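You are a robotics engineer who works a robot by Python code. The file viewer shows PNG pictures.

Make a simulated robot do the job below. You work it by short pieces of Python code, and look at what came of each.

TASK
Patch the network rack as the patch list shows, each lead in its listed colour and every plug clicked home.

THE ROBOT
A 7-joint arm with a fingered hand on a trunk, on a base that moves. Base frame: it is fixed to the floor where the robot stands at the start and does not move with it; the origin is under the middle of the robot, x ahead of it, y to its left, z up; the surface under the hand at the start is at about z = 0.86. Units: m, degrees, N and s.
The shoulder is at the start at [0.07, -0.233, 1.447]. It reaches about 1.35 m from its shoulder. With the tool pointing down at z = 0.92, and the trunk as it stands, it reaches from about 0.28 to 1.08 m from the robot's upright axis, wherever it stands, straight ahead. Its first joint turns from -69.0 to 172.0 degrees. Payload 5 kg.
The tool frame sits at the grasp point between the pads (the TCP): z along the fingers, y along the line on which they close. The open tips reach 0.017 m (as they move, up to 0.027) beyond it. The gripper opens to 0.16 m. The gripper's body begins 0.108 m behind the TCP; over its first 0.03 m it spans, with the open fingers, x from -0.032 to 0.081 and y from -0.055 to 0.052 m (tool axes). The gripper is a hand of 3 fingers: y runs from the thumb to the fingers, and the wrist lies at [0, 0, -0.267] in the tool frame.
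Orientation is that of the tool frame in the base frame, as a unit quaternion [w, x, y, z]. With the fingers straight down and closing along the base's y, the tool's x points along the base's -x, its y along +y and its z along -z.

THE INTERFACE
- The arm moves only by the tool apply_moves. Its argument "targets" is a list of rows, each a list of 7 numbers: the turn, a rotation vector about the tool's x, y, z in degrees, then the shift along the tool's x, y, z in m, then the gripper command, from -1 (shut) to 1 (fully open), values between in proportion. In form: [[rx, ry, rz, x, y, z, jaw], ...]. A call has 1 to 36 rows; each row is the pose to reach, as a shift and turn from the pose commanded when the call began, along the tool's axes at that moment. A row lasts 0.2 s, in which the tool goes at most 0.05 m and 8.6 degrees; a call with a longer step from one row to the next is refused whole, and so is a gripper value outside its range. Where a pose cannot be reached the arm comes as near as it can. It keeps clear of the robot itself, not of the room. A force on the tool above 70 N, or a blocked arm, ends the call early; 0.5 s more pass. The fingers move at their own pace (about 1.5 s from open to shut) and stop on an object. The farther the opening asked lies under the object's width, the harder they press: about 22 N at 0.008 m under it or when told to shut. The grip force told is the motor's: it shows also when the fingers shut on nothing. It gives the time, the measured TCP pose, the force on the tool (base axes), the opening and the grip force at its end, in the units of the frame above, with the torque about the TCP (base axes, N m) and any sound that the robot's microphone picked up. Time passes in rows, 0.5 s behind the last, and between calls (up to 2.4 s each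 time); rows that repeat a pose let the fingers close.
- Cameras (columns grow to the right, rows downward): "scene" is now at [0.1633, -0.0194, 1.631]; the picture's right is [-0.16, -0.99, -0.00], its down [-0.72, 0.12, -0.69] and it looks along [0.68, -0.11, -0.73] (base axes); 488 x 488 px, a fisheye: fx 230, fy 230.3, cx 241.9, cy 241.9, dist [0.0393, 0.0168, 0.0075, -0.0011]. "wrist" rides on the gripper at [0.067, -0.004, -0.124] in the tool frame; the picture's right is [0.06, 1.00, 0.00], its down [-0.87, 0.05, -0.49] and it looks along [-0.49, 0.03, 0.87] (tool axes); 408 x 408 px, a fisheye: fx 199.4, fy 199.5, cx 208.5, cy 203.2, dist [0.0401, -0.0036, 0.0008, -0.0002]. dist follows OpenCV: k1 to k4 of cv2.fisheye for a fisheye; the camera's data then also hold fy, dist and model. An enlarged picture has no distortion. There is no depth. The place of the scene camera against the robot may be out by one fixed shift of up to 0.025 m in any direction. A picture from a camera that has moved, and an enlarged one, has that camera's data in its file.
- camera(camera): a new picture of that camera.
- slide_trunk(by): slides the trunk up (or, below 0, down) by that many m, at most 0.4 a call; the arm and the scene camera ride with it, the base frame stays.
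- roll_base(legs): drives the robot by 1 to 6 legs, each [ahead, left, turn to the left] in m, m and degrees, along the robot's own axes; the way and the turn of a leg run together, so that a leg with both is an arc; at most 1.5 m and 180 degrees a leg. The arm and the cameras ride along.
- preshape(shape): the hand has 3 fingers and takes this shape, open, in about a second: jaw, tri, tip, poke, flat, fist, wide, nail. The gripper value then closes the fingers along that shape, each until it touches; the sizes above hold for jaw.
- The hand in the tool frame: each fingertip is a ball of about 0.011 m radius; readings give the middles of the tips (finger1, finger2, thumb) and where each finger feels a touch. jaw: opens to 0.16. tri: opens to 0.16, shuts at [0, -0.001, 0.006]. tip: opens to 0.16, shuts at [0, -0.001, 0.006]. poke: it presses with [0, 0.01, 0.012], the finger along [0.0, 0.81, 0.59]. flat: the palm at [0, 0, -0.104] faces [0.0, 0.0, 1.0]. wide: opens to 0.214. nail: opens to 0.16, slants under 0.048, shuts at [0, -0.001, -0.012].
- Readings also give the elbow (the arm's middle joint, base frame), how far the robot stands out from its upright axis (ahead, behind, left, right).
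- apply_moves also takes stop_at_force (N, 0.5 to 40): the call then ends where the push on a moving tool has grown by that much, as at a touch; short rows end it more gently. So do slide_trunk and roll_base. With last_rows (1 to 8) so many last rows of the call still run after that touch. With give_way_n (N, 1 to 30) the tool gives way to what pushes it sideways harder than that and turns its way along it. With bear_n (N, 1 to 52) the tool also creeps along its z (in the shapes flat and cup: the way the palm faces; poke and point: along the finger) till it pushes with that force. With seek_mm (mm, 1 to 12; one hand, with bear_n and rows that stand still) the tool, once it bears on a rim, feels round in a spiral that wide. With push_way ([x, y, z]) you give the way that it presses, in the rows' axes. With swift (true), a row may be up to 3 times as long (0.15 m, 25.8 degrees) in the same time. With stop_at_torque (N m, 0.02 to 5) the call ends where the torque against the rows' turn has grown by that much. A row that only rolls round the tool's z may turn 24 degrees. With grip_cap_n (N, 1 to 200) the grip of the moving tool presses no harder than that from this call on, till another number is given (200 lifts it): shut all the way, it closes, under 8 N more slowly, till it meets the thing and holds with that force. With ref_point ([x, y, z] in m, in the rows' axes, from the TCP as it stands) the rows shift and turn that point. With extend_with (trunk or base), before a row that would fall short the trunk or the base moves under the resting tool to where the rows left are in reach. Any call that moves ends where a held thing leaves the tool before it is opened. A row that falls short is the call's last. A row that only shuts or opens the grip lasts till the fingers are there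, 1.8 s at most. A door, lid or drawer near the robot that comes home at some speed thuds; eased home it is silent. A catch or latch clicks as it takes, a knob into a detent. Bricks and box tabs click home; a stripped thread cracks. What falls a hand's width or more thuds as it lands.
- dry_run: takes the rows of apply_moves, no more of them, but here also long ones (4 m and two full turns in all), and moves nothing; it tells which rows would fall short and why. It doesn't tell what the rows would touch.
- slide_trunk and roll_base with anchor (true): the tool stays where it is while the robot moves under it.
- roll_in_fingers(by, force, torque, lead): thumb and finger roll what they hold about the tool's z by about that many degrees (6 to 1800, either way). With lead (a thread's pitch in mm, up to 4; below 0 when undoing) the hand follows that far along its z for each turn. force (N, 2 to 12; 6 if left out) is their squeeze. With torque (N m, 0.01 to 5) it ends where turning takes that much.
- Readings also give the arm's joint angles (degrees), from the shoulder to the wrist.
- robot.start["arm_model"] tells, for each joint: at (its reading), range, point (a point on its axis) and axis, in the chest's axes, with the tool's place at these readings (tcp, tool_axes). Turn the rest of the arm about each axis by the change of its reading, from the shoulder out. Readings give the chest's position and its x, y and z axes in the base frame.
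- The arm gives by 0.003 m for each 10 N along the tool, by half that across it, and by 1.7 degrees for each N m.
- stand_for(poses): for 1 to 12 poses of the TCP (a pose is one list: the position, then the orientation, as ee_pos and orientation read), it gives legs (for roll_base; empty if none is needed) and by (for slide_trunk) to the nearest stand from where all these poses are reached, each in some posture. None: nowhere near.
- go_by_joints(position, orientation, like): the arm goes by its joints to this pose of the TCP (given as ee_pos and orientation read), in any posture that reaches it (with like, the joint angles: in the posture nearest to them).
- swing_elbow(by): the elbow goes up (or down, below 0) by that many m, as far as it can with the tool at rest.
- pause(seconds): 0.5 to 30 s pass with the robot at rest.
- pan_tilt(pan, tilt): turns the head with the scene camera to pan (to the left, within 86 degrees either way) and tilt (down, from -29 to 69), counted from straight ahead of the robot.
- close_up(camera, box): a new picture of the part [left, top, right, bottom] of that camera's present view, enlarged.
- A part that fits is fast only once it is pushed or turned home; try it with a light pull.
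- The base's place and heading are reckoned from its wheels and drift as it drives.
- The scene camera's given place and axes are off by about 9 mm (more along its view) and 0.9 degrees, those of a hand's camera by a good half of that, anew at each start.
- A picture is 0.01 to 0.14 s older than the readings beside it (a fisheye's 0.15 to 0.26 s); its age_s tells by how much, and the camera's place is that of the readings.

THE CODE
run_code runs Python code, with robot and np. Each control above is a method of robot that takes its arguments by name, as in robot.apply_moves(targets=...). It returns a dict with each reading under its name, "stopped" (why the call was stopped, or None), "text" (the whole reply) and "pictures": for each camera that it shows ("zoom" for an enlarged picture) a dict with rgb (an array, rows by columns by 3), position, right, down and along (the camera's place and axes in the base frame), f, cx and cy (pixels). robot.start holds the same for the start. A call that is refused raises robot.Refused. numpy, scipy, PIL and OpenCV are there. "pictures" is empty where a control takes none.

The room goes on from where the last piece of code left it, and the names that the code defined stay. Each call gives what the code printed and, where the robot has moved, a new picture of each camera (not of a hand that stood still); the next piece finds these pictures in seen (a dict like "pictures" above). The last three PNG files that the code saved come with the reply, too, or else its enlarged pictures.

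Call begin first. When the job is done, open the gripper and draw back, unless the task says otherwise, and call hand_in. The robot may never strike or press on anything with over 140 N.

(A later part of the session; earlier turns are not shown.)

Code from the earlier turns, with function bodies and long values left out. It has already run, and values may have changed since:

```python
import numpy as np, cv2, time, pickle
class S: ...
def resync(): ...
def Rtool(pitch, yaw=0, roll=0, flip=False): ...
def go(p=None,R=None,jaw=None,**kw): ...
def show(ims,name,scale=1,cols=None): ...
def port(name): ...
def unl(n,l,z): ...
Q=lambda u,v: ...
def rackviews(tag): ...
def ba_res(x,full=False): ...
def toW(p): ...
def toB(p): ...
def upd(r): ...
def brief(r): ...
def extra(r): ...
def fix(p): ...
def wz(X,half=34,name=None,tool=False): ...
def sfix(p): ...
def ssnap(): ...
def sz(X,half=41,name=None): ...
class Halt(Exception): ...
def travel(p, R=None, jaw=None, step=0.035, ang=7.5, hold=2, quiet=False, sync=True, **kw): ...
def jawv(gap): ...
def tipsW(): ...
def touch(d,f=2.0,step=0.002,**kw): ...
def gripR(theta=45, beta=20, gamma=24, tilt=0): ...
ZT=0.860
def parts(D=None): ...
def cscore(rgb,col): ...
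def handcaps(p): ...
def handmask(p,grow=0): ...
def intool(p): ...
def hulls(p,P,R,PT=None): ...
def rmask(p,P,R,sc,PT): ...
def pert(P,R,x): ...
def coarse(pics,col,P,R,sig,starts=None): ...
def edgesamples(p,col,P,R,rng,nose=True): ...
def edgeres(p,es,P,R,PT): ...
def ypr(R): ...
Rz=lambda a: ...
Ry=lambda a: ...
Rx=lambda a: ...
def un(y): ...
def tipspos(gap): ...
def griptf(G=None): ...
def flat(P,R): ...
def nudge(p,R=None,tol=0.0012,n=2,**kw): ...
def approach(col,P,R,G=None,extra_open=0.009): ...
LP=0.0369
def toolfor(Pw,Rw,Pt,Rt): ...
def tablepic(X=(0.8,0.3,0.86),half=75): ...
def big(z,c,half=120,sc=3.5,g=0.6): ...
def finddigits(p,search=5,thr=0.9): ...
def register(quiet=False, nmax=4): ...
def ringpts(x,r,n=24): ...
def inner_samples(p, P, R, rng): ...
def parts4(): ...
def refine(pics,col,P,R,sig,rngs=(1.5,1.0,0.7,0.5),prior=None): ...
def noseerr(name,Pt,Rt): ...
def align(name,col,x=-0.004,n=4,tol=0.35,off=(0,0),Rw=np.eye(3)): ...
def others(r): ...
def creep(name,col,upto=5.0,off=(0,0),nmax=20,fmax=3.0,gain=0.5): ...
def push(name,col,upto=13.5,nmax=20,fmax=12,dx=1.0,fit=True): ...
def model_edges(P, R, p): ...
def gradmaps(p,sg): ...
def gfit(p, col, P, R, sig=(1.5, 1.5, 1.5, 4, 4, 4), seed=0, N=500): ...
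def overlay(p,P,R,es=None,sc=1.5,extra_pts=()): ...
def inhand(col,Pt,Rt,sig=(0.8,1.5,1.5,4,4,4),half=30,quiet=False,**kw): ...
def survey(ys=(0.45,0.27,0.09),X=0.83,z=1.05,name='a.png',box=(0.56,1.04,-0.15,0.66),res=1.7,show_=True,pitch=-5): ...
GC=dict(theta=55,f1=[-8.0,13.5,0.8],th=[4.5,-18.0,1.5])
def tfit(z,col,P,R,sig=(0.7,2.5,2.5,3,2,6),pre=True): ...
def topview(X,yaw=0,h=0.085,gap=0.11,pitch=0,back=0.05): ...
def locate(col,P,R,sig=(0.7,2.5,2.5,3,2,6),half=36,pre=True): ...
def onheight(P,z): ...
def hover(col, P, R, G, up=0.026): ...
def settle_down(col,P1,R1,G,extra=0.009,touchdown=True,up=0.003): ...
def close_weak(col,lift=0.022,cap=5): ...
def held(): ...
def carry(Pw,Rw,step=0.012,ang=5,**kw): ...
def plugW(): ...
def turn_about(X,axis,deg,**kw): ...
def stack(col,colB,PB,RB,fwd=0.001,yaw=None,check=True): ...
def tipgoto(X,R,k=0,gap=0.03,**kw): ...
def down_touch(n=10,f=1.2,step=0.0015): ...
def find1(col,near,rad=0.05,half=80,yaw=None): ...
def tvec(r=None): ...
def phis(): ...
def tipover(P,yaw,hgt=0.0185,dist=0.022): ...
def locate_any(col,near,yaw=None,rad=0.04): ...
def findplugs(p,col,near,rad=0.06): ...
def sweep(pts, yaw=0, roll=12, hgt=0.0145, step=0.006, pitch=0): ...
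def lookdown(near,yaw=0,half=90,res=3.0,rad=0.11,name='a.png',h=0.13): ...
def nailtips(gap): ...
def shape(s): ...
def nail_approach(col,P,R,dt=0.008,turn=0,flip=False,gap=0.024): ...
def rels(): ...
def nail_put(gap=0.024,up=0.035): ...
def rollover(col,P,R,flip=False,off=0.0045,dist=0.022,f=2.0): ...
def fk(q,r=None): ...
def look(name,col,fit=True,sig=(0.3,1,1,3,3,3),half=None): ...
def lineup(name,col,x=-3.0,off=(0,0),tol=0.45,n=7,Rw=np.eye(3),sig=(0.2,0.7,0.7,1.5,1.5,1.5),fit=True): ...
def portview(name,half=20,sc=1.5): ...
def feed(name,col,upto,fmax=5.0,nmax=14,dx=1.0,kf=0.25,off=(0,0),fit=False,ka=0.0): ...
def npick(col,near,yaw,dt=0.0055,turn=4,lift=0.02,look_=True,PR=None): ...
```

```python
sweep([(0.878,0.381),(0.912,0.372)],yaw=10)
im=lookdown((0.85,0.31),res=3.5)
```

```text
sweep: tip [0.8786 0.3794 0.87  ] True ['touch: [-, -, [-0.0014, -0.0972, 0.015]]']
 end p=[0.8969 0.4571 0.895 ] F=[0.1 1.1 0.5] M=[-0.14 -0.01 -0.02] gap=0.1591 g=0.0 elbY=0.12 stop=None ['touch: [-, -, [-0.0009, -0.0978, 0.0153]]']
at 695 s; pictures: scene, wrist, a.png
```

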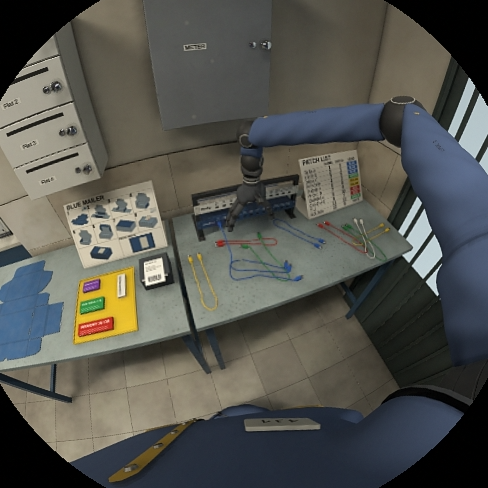

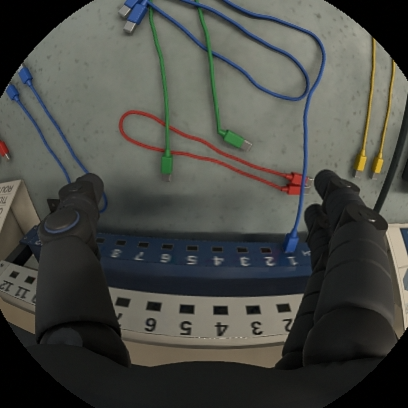

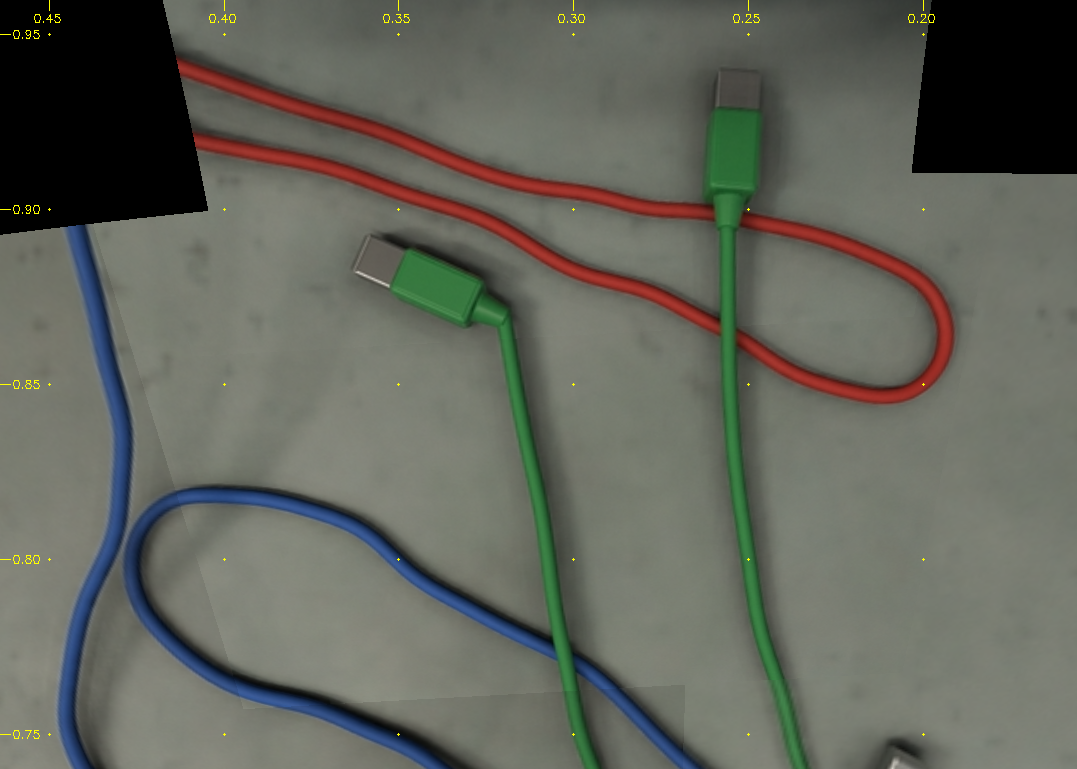

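```python
src='''
def npick(col,near,yaw,dt=0.0055,turn=4,lift=0.02,PR=None,gap=0.022):
    ims=[]
    if PR is None:
        shape('tip'); topview(near,yaw); P,R,im=locate_any(col,near,yaw); ims.append(im)
    else: P,R=PR
    if abs(ypr(R)[2])>50: print('on its side'); S.PR=(P,R); return ims
    ims+=nail_approach(col,P,R,dt=dt,turn=turn,gap=gap)[1:]
    r=go(jaw=-1,hold=3,grip_cap_n=10,quiet=True); print(' shut',brief(r),rels())
    r=go(S.cp+[0,0,lift],step=0.007,hold=2,quiet=True); print(' lifted',brief(r),rels())
    Rt=S.R.T@Rz(ypr(S.R@S.Rt)[0]); S.Pt,S.Rt,im,z=inhand(col,S.Pt,Rt,sig=(0.7,2,2,4,4,4),half=40); ims.append(im)
    return ims
def behind(col,colB,PB,RB,back=0.042,up=0.020):
    Rl=Rz(ypr(RB)[0]); carry(np.array([PB[0],PB[1],ZT+0.006+up])-Rl@[back,0,0],Rl,step=0.015)
    if not held(): raise Halt('plug lost')
    S.Pt,S.Rt,im,z=inhand(col,S.Pt,S.Rt,sig=(0.5,1.5,1.5,4,4,4),half=40)
    P1,R1,im2=locate(colB,PB,RB,sig=(0.7,2.5,2.5,3,2,4),pre=False); P1,R1,im2=locate(colB,P1,R1,sig=(0.7,2.5,2.5,3,2,4),pre=False)
    P1=onheight(P1,PB[2]); print(' pedestal shift',np.round(Rl.T@(P1-PB)*1000,1)); return P1,R1,[im,im2]
'''
open('h36.py','w').write(src); exec(src)
topview((0.915,0.2545),0); PB,RB,im0=locate_any('green',(0.915,0.2545),0)
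ims=npick('green',(0.877,0.338),65)
PB,RB,i2=behind('green','green',PB,RB)
show([im0]+ims+i2,'a.png',0.8,3)
```

```text
plug [0.9038 0.257  0.8658] ypr [-4.7  3.7  1.7] q 0.66
plug [0.8723 0.3267 0.8646] ypr [66.  -0.2  2.4] q 0.65
plug [0.872  0.327  0.8673] ypr [65.9  1.6  1.5] q 0.59 n 205
 mend [ 2.3 -1.4  0. ] q 0.60
 down True p=[0.8739 0.3335 0.8609] F=[-0.7  1.5  3.2] M=[-0.05 -0.09  0.04] gap=0.0223 g=0.1 elbY=0.10 stop=None [] [12.3 12.6 14.9]
plug W [0.8727 0.3274 0.8674] ypr [66.8  3.  -0.1] q 0.61 n 200 
 tips in plug [[-9.2, 22.7, 4.5], [19.8, 23.3, 6.3], [6.7, -20.9, 7.8]]
 shut p=[0.8763 0.3332 0.8602] F=[0.3 0.8 3.7] M=[-0.02 -0.06  0.03] gap=0.0066 g=10.7 elbY=0.10 stop=None [[-5.1, -6.4, 2.3], [-1.7, -8.9, -0.5], [1.3, 7.9, 2.3]]
 lifted p=[0.8741 0.3333 0.879 ] F=[-0.1  0.2  0. ] M=[-0.01  0.04 -0.03] gap=0.0051 g=10.1 elbY=0.10 stop=None [[-4.0, -6.1, 7.6], [0.0, -8.7, 0.1], [1.8, 8.9, 2.9]]
plug W [0.8746 0.3267 0.8856] ypr [71.3 -0.3 -4.7] q 0.59 n 104 
 tips in plug [[-9.1, 9.3, 5.7], [21.0, 15.5, 5.9], [5.7, -15.8, 5.7]]
plug W [0.8633 0.2615 0.8863] ypr [-4.4 -0.5 -0.5] q 0.59 n 106 
 tips in plug [[-9.0, 9.6, 6.3], [21.1, 15.7, 6.3], [5.8, -15.6, 6.0]]
plug [0.9045 0.2574 0.8668] ypr [-4.   5.9 -0.3] q 0.39 n 192
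plug [0.9046 0.2574 0.8668] ypr [-3.9  6.  -0. ] q 0.41 n 193
 pedestal shift [1.  0.5 0. ]
at 715 s; pictures: scene, wrist, a.png
```

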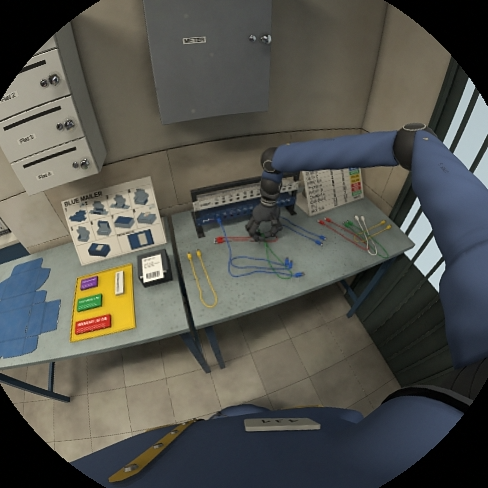

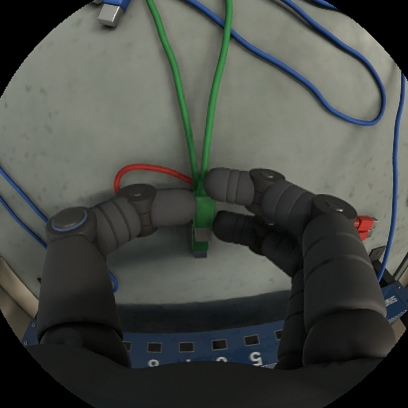

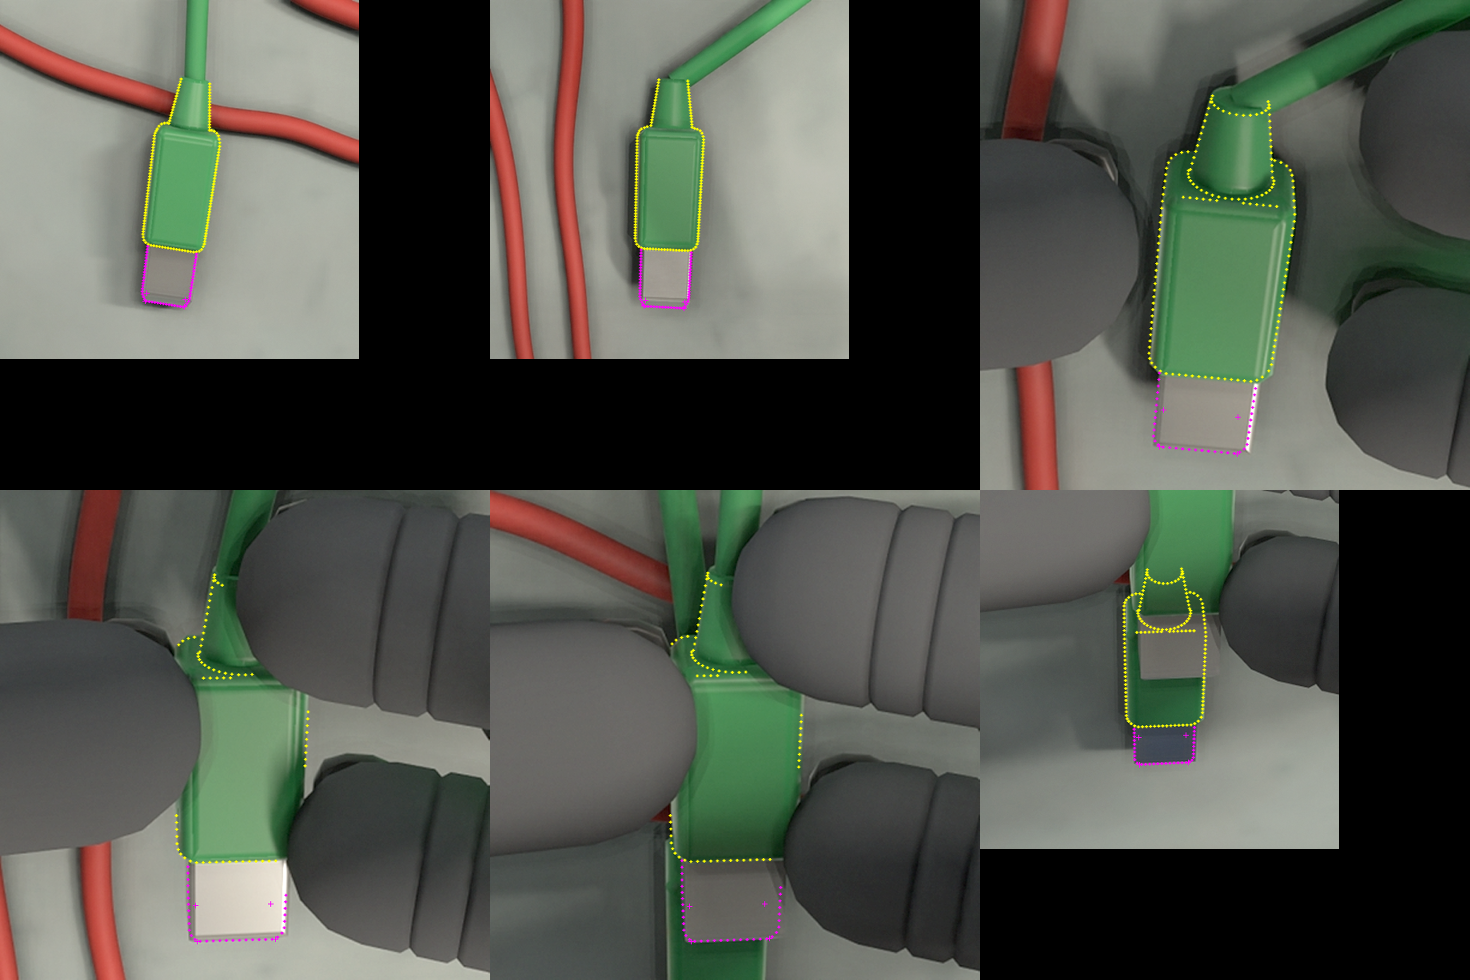

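```python
src='''
def nstack(col,PB,RB,fwd=0.0005,pitch=None):
    a=ypr(RB); pitch=float(np.clip(a[1]*0.8,0,6)) if pitch is None else pitch
    Rw=Rz(a[0])@Ry(pitch); top=np.array([PB[0],PB[1],ZT+0.018+0.024*np.sin(np.radians(pitch))])+Rz(a[0])@[fwd,0,0]
    p,R=toolfor(top+[0,0,0.007],Rw,S.Pt,S.Rt); resync(); go(p,R,step=0.008,ang=3,hold=2,quiet=True)
    d=p-S.p; d[2]=0; go(S.cp+0.7*d+[0,0,-0.004],hold=2,quiet=True)
    ok=down_touch(7,0.9,0.0012); print(' down',ok,brief(S.r),'plug',np.round((plugW()[0]-top)*1000,1))
    a=wz(S.Pt+S.Rt@[0.01,0,0],40,tool=True); Pw,Rw2=plugW()
    go(jaw=jawv(0.020),hold=3,quiet=True); b=wz(S.Pt+S.Rt@[0.01,0,0],40,tool=True)
    go(S.cp+[0,0,0.03],step=0.008,hold=2,quiet=True)
    P1,R1,im=locate(col,top,Rw,sig=(1.0,2,2,4,3,4),pre=False); print(' on top',np.round((P1-top)*1000,1))
    return onheight(P1,top[2]),R1,[a['rgb'],b['rgb'],im]
'''
open('h37.py','w').write(src); exec(src)
P,R,ims=nstack('green',PB,RB)
show(ims+[sz(P,25)],'a.png',1.0,4)
```

```text
down True p=[0.9117 0.2611 0.8749] F=[0.9 0.7 3.1] M=[ 0.03 -0.   -0.01] gap=0.0053 g=10.2 elbY=0.07 stop=None plug [0.7 0.7 1.3]
plug [0.9063 0.2592 0.8798] ypr [-3.2  5.8  2.2] q 0.53 n 206
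 on top [ 1.   1.8 -0.2]
at 722 s; pictures: scene, wrist, a.png
```

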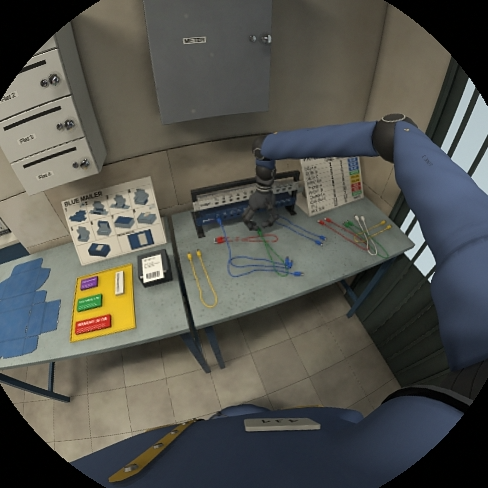

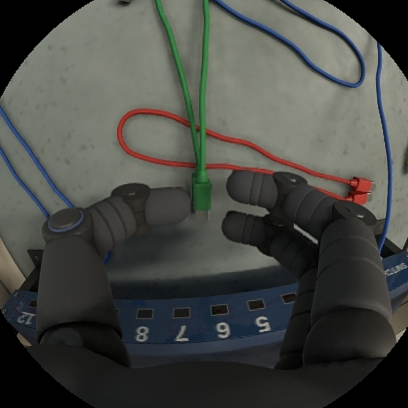

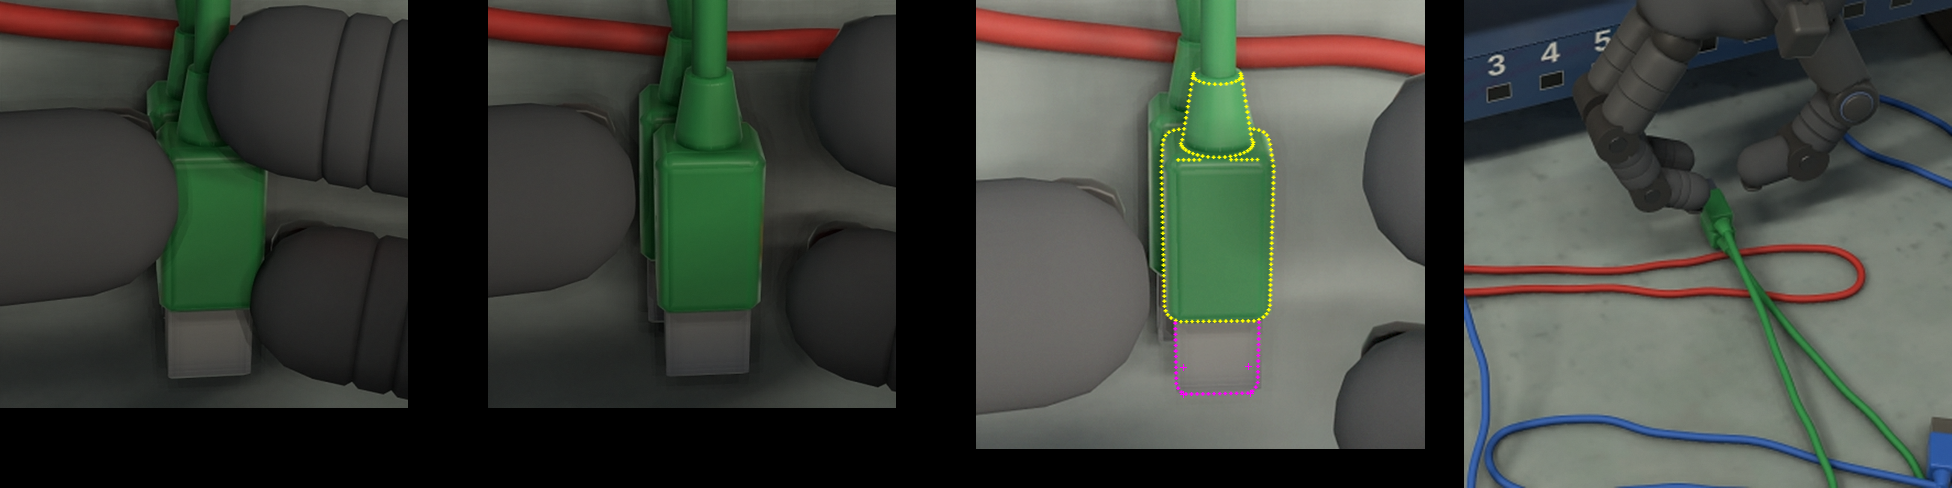

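```python
go(S.cp+[0,0,0.025],step=0.012,quiet=True); shape('tip')
P1,R1,im=hover('green',P,R,GC)
im2=settle_down('green',P1,R1,GC,touchdown=False)
show([im,im2,sz(P,25)],'a.png',1.0,3)
```

```text
plug [0.9053 0.2582 0.8796] ypr [-2.2  2.9  0.8] q 0.56 n 163
 hover shift [ 0.  -0.8 -0.8]
 tips [[-7.7, 16.8, 4.2], [5.5, -23.3, 1.7]] mend [-0.6  1.  -1.8] F [-0.4 -0.2 -0.2] [] q 0.52
plug W [0.9062 0.2593 0.8791] ypr [-3.3  1.5  1.6] q 0.53 n 152 
 tips in plug [[-8.3, 17.8, 3.6], [10.2, 12.2, 25.6], [5.0, -22.4, 1.8]]
 F [-0.1  0.3 -0.4] []
at 731 s; pictures: scene, wrist, a.png
```

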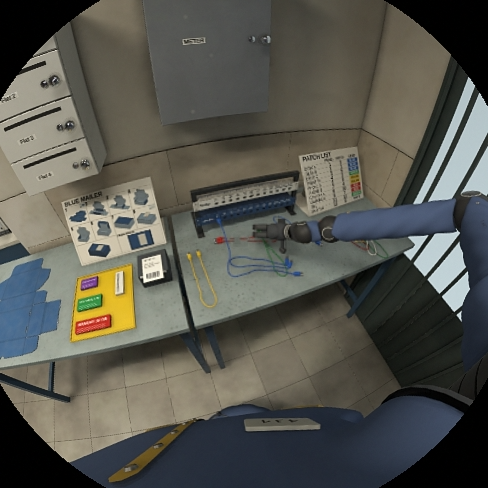

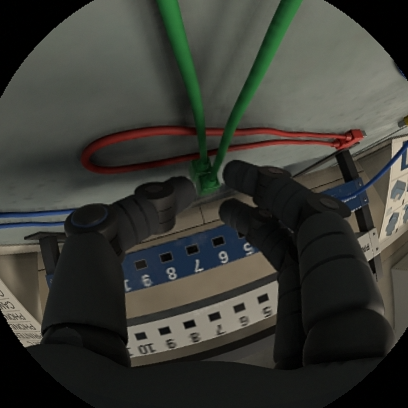

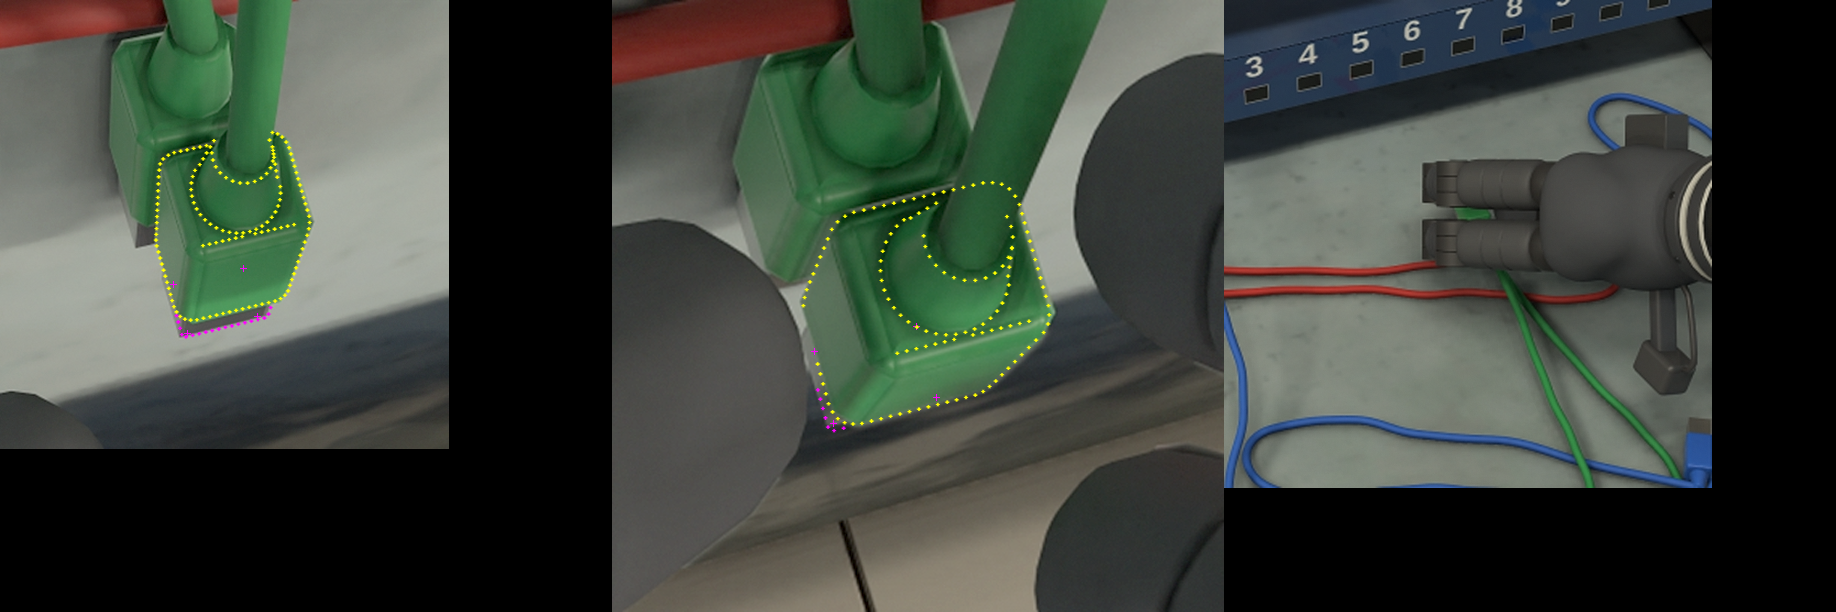

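```python
src='''
def gc_close(col,G=None,lift=0.025,cap=10):
    G=G or GC; gp,gR,gap=griptf(G); Pw,Rw=plugW()
    for i in range(2):
        want=tipspos(gap+0.009)@gR.T+gp; have=(S.tips-S.Pt)@S.Rt; d=((want-have)[[0,2]]).mean(0)
        if np.abs(d).max()<0.0009: break
        go(S.cp+Rw@np.clip(d,-0.003,0.003),hold=2,quiet=True)
        S.Pt,S.Rt,im,z=inhand(col,S.R.T@(Pw-S.p),S.R.T@Rw,sig=(0.3,1.5,1.5,2,2,2),quiet=True)
    print(' before',np.round((S.tips-S.Pt)@S.Rt*1000,1).tolist())
    r=go(jaw=jawv(0.001),hold=4,grip_cap_n=cap,quiet=True); print(' shut',brief(r),rels())
    S.Pt,S.Rt,im1,z=inhand(col,S.Pt,S.Rt,sig=(0.5,2,2,5,5,5))
    r=go(S.cp+[0,0,lift],step=0.007,hold=2,quiet=True); print(' lifted',brief(r),rels())
    S.Pt,S.Rt,im2,z=inhand(col,S.Pt,S.Rt,sig=(0.5,2,2,5,5,5)); return [im1,im2]
'''
open('h38.py','w').write(src); exec(src)
ims=gc_close('green'); show(ims,'a.png')
```

```text
before [[-8.7, 17.8, 1.8], [9.7, 11.7, 23.8], [4.5, -22.3, -1.0]]
 shut p=[0.9045 0.2538 0.888 ] F=[0.1 0.1 0. ] M=[ 0.01 -0.02 -0.01] gap=0.0012 g=10.4 elbY=-0.11 stop=None [[-4.6, -5.7, -0.2], [6.5, -2.8, 11.8], [4.1, 7.8, 3.7]]
plug W [0.9062 0.2608 0.8796] ypr [ 4.3  0.9 -5.6] q 0.57 n 63 
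 tips in plug [[-5.4, 11.0, -1.4], [10.0, -7.4, 18.7], [0.5, -16.5, 1.0]]
 lifted p=[0.9044 0.2548 0.914 ] F=[-0.8 -0.5 -0. ] M=[-0.02  0.02  0.01] gap=0.0010 g=9.6 elbY=-0.12 stop=None [[-4.5, -5.7, -0.2], [6.1, -3.0, 11.6], [4.1, 7.9, 4.0]]
plug W [0.9058 0.2621 0.9054] ypr [  2.4   0.7 -10. ] q 0.57 n 60 
 tips in plug [[-5.5, 10.5, -0.4], [10.5, -9.0, 18.3], [1.2, -17.0, -0.1]]
at 735 s; pictures: scene, wrist, a.png
```

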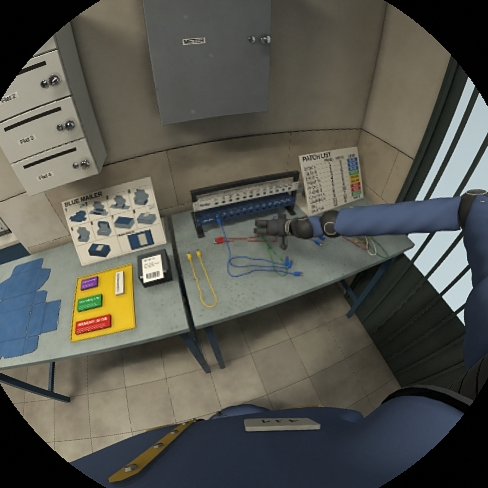

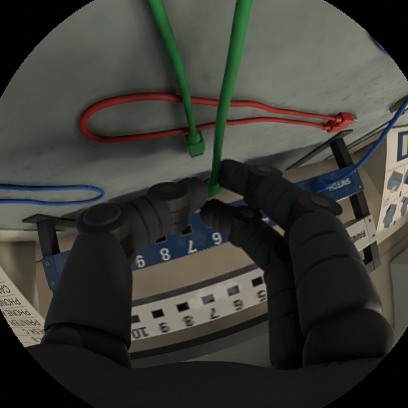

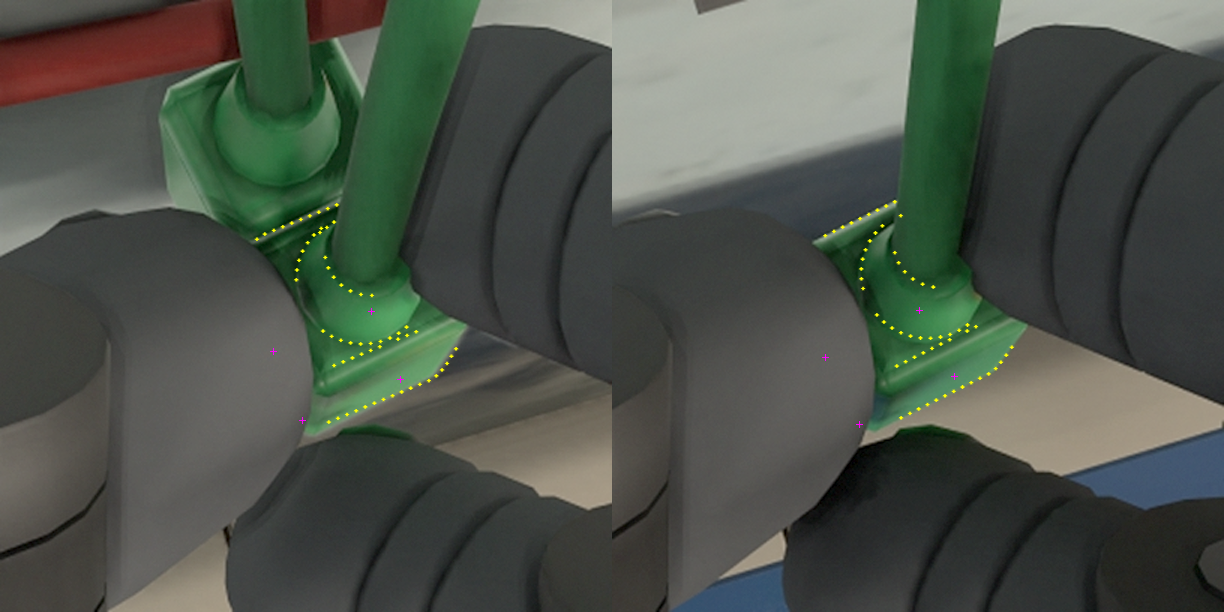

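```python
I3=np.eye(3)
def infront(name,col,x=-0.016,up=0.006):
    T=port(name)-[LP-x,0,0]; Pw,Rw=plugW()
    carry(np.array([min(Pw[0],T[0]-0.012),Pw[1],max(Pw[2],T[2]+up)]),I3,step=0.012,hold=0)
    carry(T+[-0.012,-0.012,up],I3,step=0.015,hold=0); carry(T,I3,step=0.008)
    if not held(): raise Halt('plug lost')
    e=look(name,col,sig=(0.3,1.5,1.5,3,3,3)); print(' front',np.round(e,1),ypr(S.R@S.Rt),brief(S.r),rels(),'q %.2f'%S.fit['q'])
infront('S2','green'); a=S.im
ok=lineup('S2','green',x=-3,off=(0,1.0)); print(ok,np.round((S.tips-S.Pt)@S.Rt*1000,1).tolist(),rels())
show([a,portview('S2',half=30,sc=1.2),sz(port('S2'),30)],'a.png')
```

```text
front [-15.3   1.   -1.2] [1.8 0.6 0.4] p=[0.9458 0.3806 0.9344] F=[-0.2 -0.4  0.2] M=[ 0.01  0.02 -0.02] gap=0.0009 g=10.1 elbY=-0.07 stop=None [[-5.2, -5.2, 0.5], [5.8, -4.6, 11.1], [3.6, 8.0, 3.2]] q 0.62
  line [-15.1   1.   -1.3] [1.8 0.5 0.6] F [-0.2 -0.4  0.2] reg 19 q 0.64
  line [-6.3  0.3  1.7] [ 0.1 -0.3 -0.1] F [-0.1 -0.2  0.3] reg 16 q 0.63
  line [-4.1  0.4  1. ] [-0.2 -0.4 -0.3] F [-0.   0.2 -0.1] reg 15 q 0.64
True [[-5.3, 11.1, -1.0], [9.7, -8.7, 18.0], [0.7, -16.5, -0.5]] [[-4.9, -6.2, -0.6], [6.2, -3.7, 11.1], [3.7, 8.5, 3.7]]
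at 742 s; pictures: scene, wrist, a.png
```

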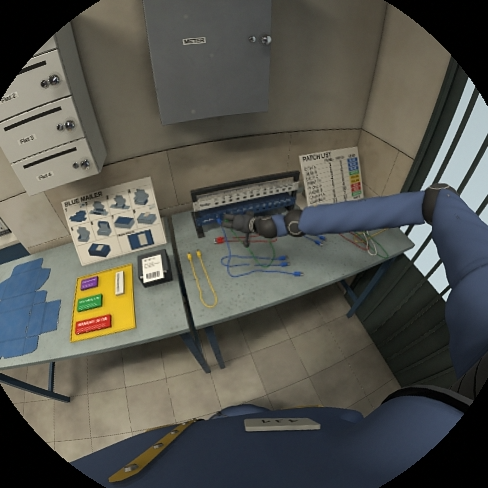

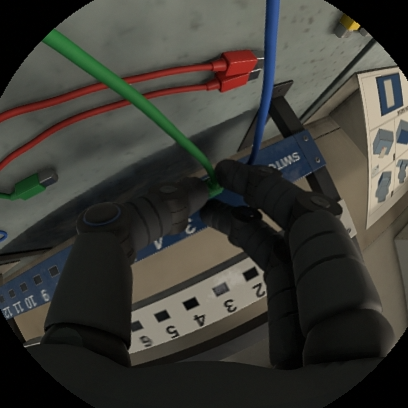

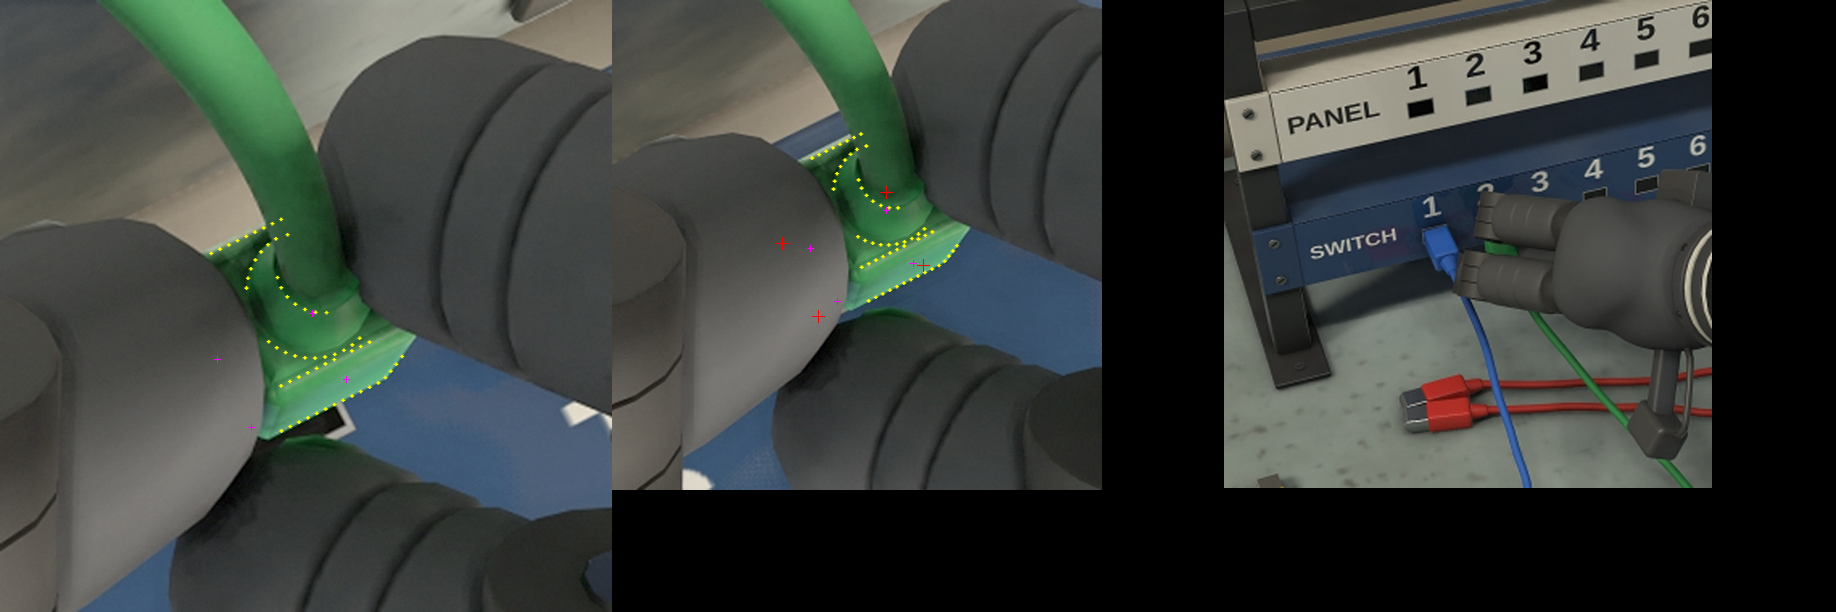

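```python
go(jaw=jawv(0.001),hold=1,grip_cap_n=15,quiet=True)
res=feed('S2','green',upto=5.0,fmax=5.5,off=(0,1.0),fit=True,ka=0.15); print(res,rels())
show([S.im,sz(port('S2'),25)],'a.png')
```

```text
nose [-3.4  1.   1.5] [ 0.2 -1.3 -2.6] F [-0.4 -0.3 -0.4] g 15.2 []
  nose [-1.7  0.8  1.4] [ 0.5 -1.4 -3.2] F [-0.  -0.2 -0. ] g 15.0 []
  nose [-1.2 -0.4  1.9] [ 0.6 -1.3 -3.4] F [ 0.2  0.1 -1.1] g 15.0 []
  nose [0.8 0.4 1.7] [ 0.5 -1.5 -3.5] F [ 0.1  0.  -0.4] g 14.6 []
  nose [ 0.5 -0.8  2.3] [ 0.2 -1.4 -2.9] F [-0.4 -0.3 -0.1] g 15.1 []
  nose [ 1.7 -0.4  0.6] [ 0.9 -0.2 -3. ] F [-1.6  0.6 -0.4] g 15.5 []
  nose [ 1.7 -0.4  0.7] [ 1.  -0.1 -3.2] F [-2.1  0.1 -0.8] g 15.4 []
  nose [ 2.3 -0.4  0.8] [ 0.1 -1.1 -2.7] F [-3.6  0.1 -0.7] g 15.1 []
  nose [ 3.  -0.8  0.7] [-0.  -1.3 -1.2] F [-4.1  0.1 -0.7] g 14.7 []
  nose [ 3.1 -1.   0.7] [-0.2 -1.4 -0.8] F [-4.1  0.2 -0.3] g 15.3 []
  nose [ 4.3 -0.4  0.6] [ 0.1 -1.  -0.9] F [-5.8 -0.1 -0.4] g 15.4 []
force [[-5.1, -4.7, 0.6], None, [2.6, 7.3, 2.4]]
at 750 s; pictures: scene, wrist, a.png
```

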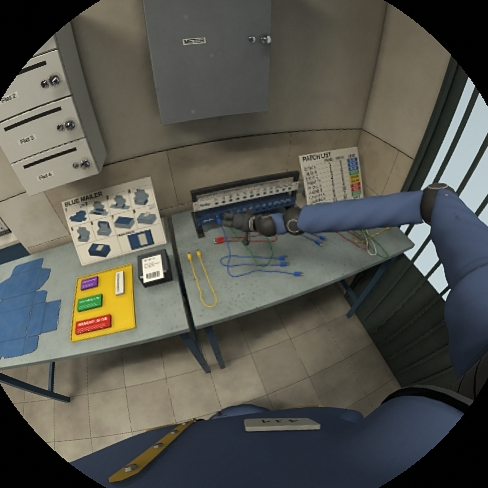

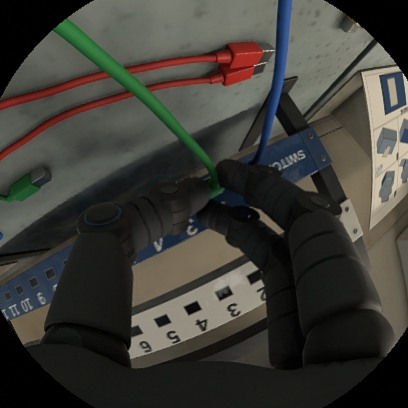

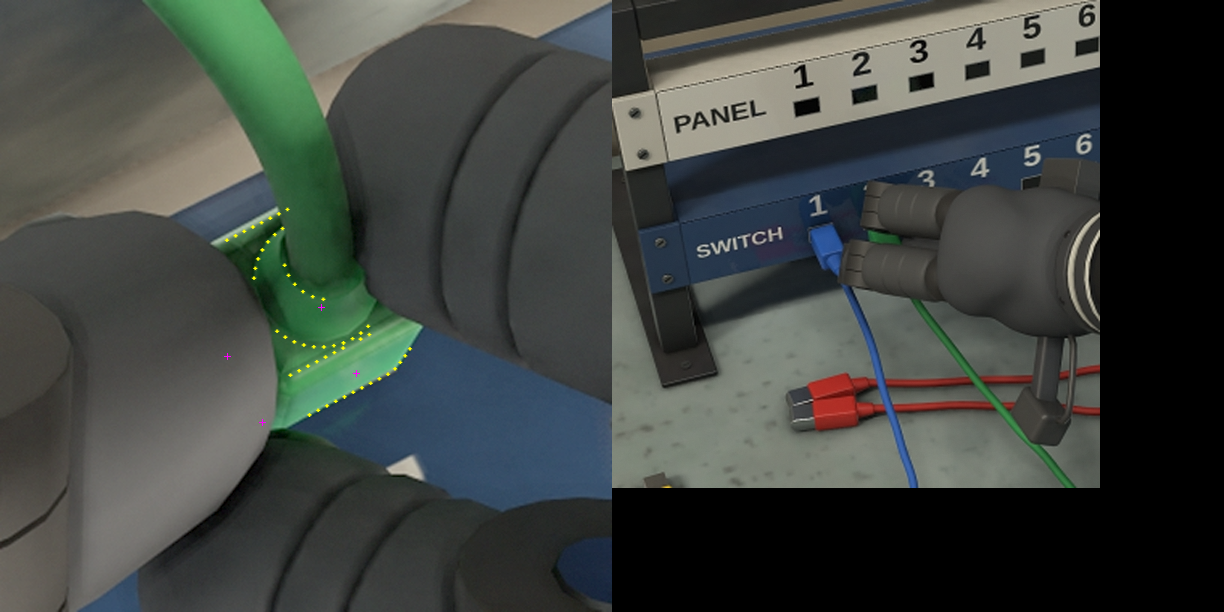

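```python
res=feed('S2','green',upto=14.0,fmax=16,off=(0,1.0),fit=True,ka=0.15,nmax=18); print(res,rels())
show([S.im,sz(port('S2'),25)],'a.png')
```

```text
nose [6.1 0.  0.5] [ 0.1 -0.8 -1.7] F [-4.3 -0.3 -0.6] g 14.8 []
  nose [6.  0.2 0.4] [ 0.4 -0.5 -1.8] F [-3.8  0.1 -0.6] g 14.6 []
  nose [6.4 0.1 0.5] [-0.3 -1.3 -1.7] F [-5.4 -1.   0.2] g 15.1 []
  nose [6.9 0.3 0.5] [ 0.4 -1.2 -2.5] F [-6.7 -1.   0.1] g 14.8 []
  nose [7.7 0.1 0.5] [ 0.4 -1.1 -2.3] F [-8.8 -0.6 -0.3] g 15.1 []
  nose [8.7 0.1 0.5] [ 0.2 -0.3 -2.9] F [-11.8  -0.7  -0.9] g 15.3 []
  nose [ 8.9 -0.   0.6] [-0.2 -0.5 -2.9] F [-11.2  -0.3  -0.6] g 14.9 []
  nose [ 9.3 -0.   0.7] [-0.2 -0.8 -3. ] F [-13.1  -0.1  -0.3] g 14.8 []
  nose [11.2  0.   0.6] [ 0.1 -0.9 -3.4] F [-10.2  -0.3  -0.5] g 14.5 []
  nose [11.9 -0.1  0.7] [-0.1 -0.8 -3.8] F [-10.4   0.2  -0.4] g 14.7 ['heard: snap']
snap [[-4.9, -4.2, 1.3], None, [2.0, 9.1, 0.8]]
at 757 s; pictures: scene, wrist, a.png
```

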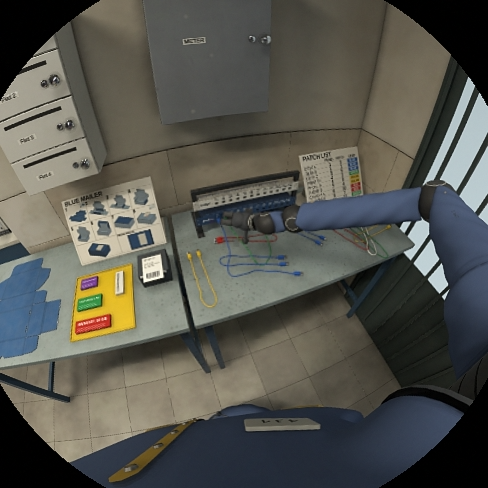

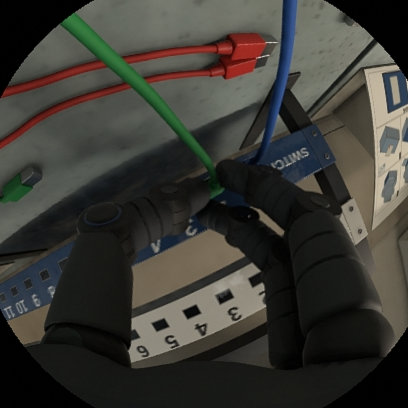

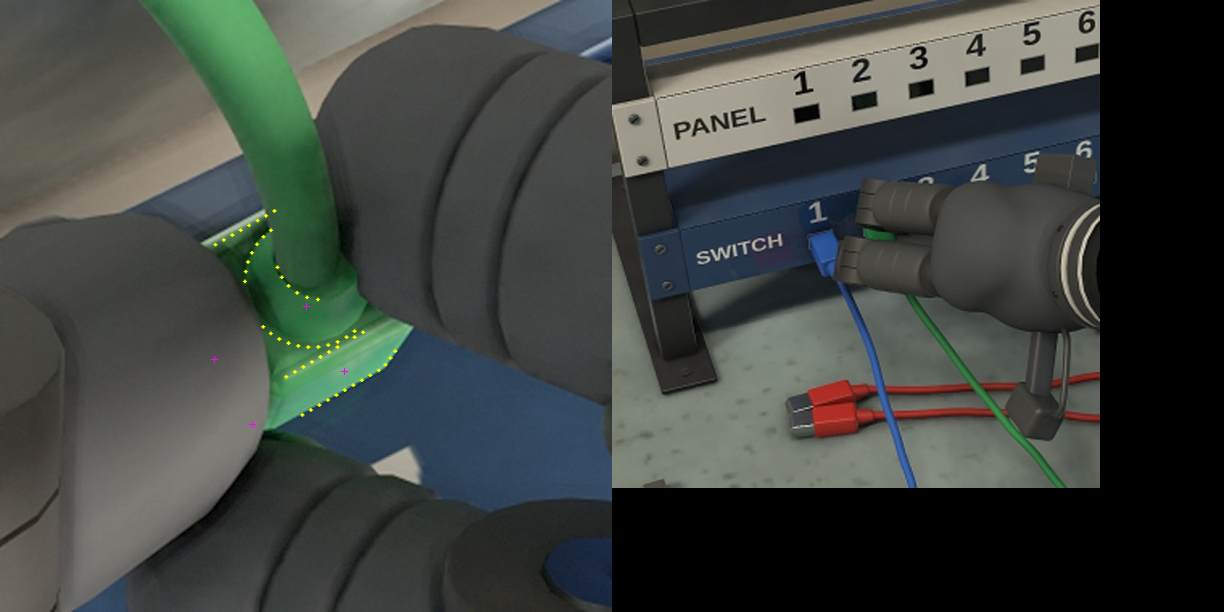

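```python
src='''
DONE={'S1':'blue'}
def finish(name,col,pull=2.0):
    e0=look(name,col,fit=False); 
    for i in range(12):
        st=0.0015 if S.F[0]<-4 else 0.0008
        r=go(S.cp+[-st,0,0],hold=2,quiet=True)
        if S.F[0]>pull: break
    e=look(name,col); print(' pull %.1f N'%S.F[0],'nose',np.round(e,1),'after',i+1,'steps',others(r)); ok=S.F[0]>pull and e[0]>9.0
    if not ok: return False
    Pw,Rw=plugW(); go(S.cp+[0.001,0,0],hold=1,quiet=True)
    r=go(S.cp+[-0.0005,-0.001,0],jaw=jawv(0.016),hold=3,quiet=True); r=go(S.cp+[-0.018,-0.004,0.020],step=0.005,hold=2,quiet=True); register(quiet=True)
    P0=port(name)-[0.0255,0,0]; P,R,im=locate(col,P0,np.eye(3),sig=(0.7,1,1,3,3,3),pre=False,half=40); print(' seated rear',np.round((P-port(name))*1000,1),np.round(S.F,1)); S.im=im; DONE[name]=col
    return True
'''
open('h39.py','w').write(src); exec(src)
print(finish('S2','green')); a=S.im
travel([0.86,0.33,1.04],Rtool(10),jaw=1,quiet=True); register(); b=wz(port('S2')+[-0.015,0.01,0],40)
im=survey(ys=(0.40,0.2),X=0.80,res=2.0,box=(0.58,1.04,-0.04,0.62),name='b.png')
show([a,b],'a.png')
```

```text
pull 2.1 N nose [11.3 -0.   0.5] after 6 steps []
plug [0.9749 0.3874 0.9293] ypr [ 2.4  0.6 -0.8] q 0.64 n 157
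 seated rear [-25.1  -1.4   0.7] [0.  0.2 0.2]
True
reg n=52 shift [ 0.1 -0.6 -1.6] rot [ 0.13 -0.03 -0.16] sd [0.1  0.11 0.11] rms 0.4
at 770 s; pictures: scene, wrist, b.png, a.png
```

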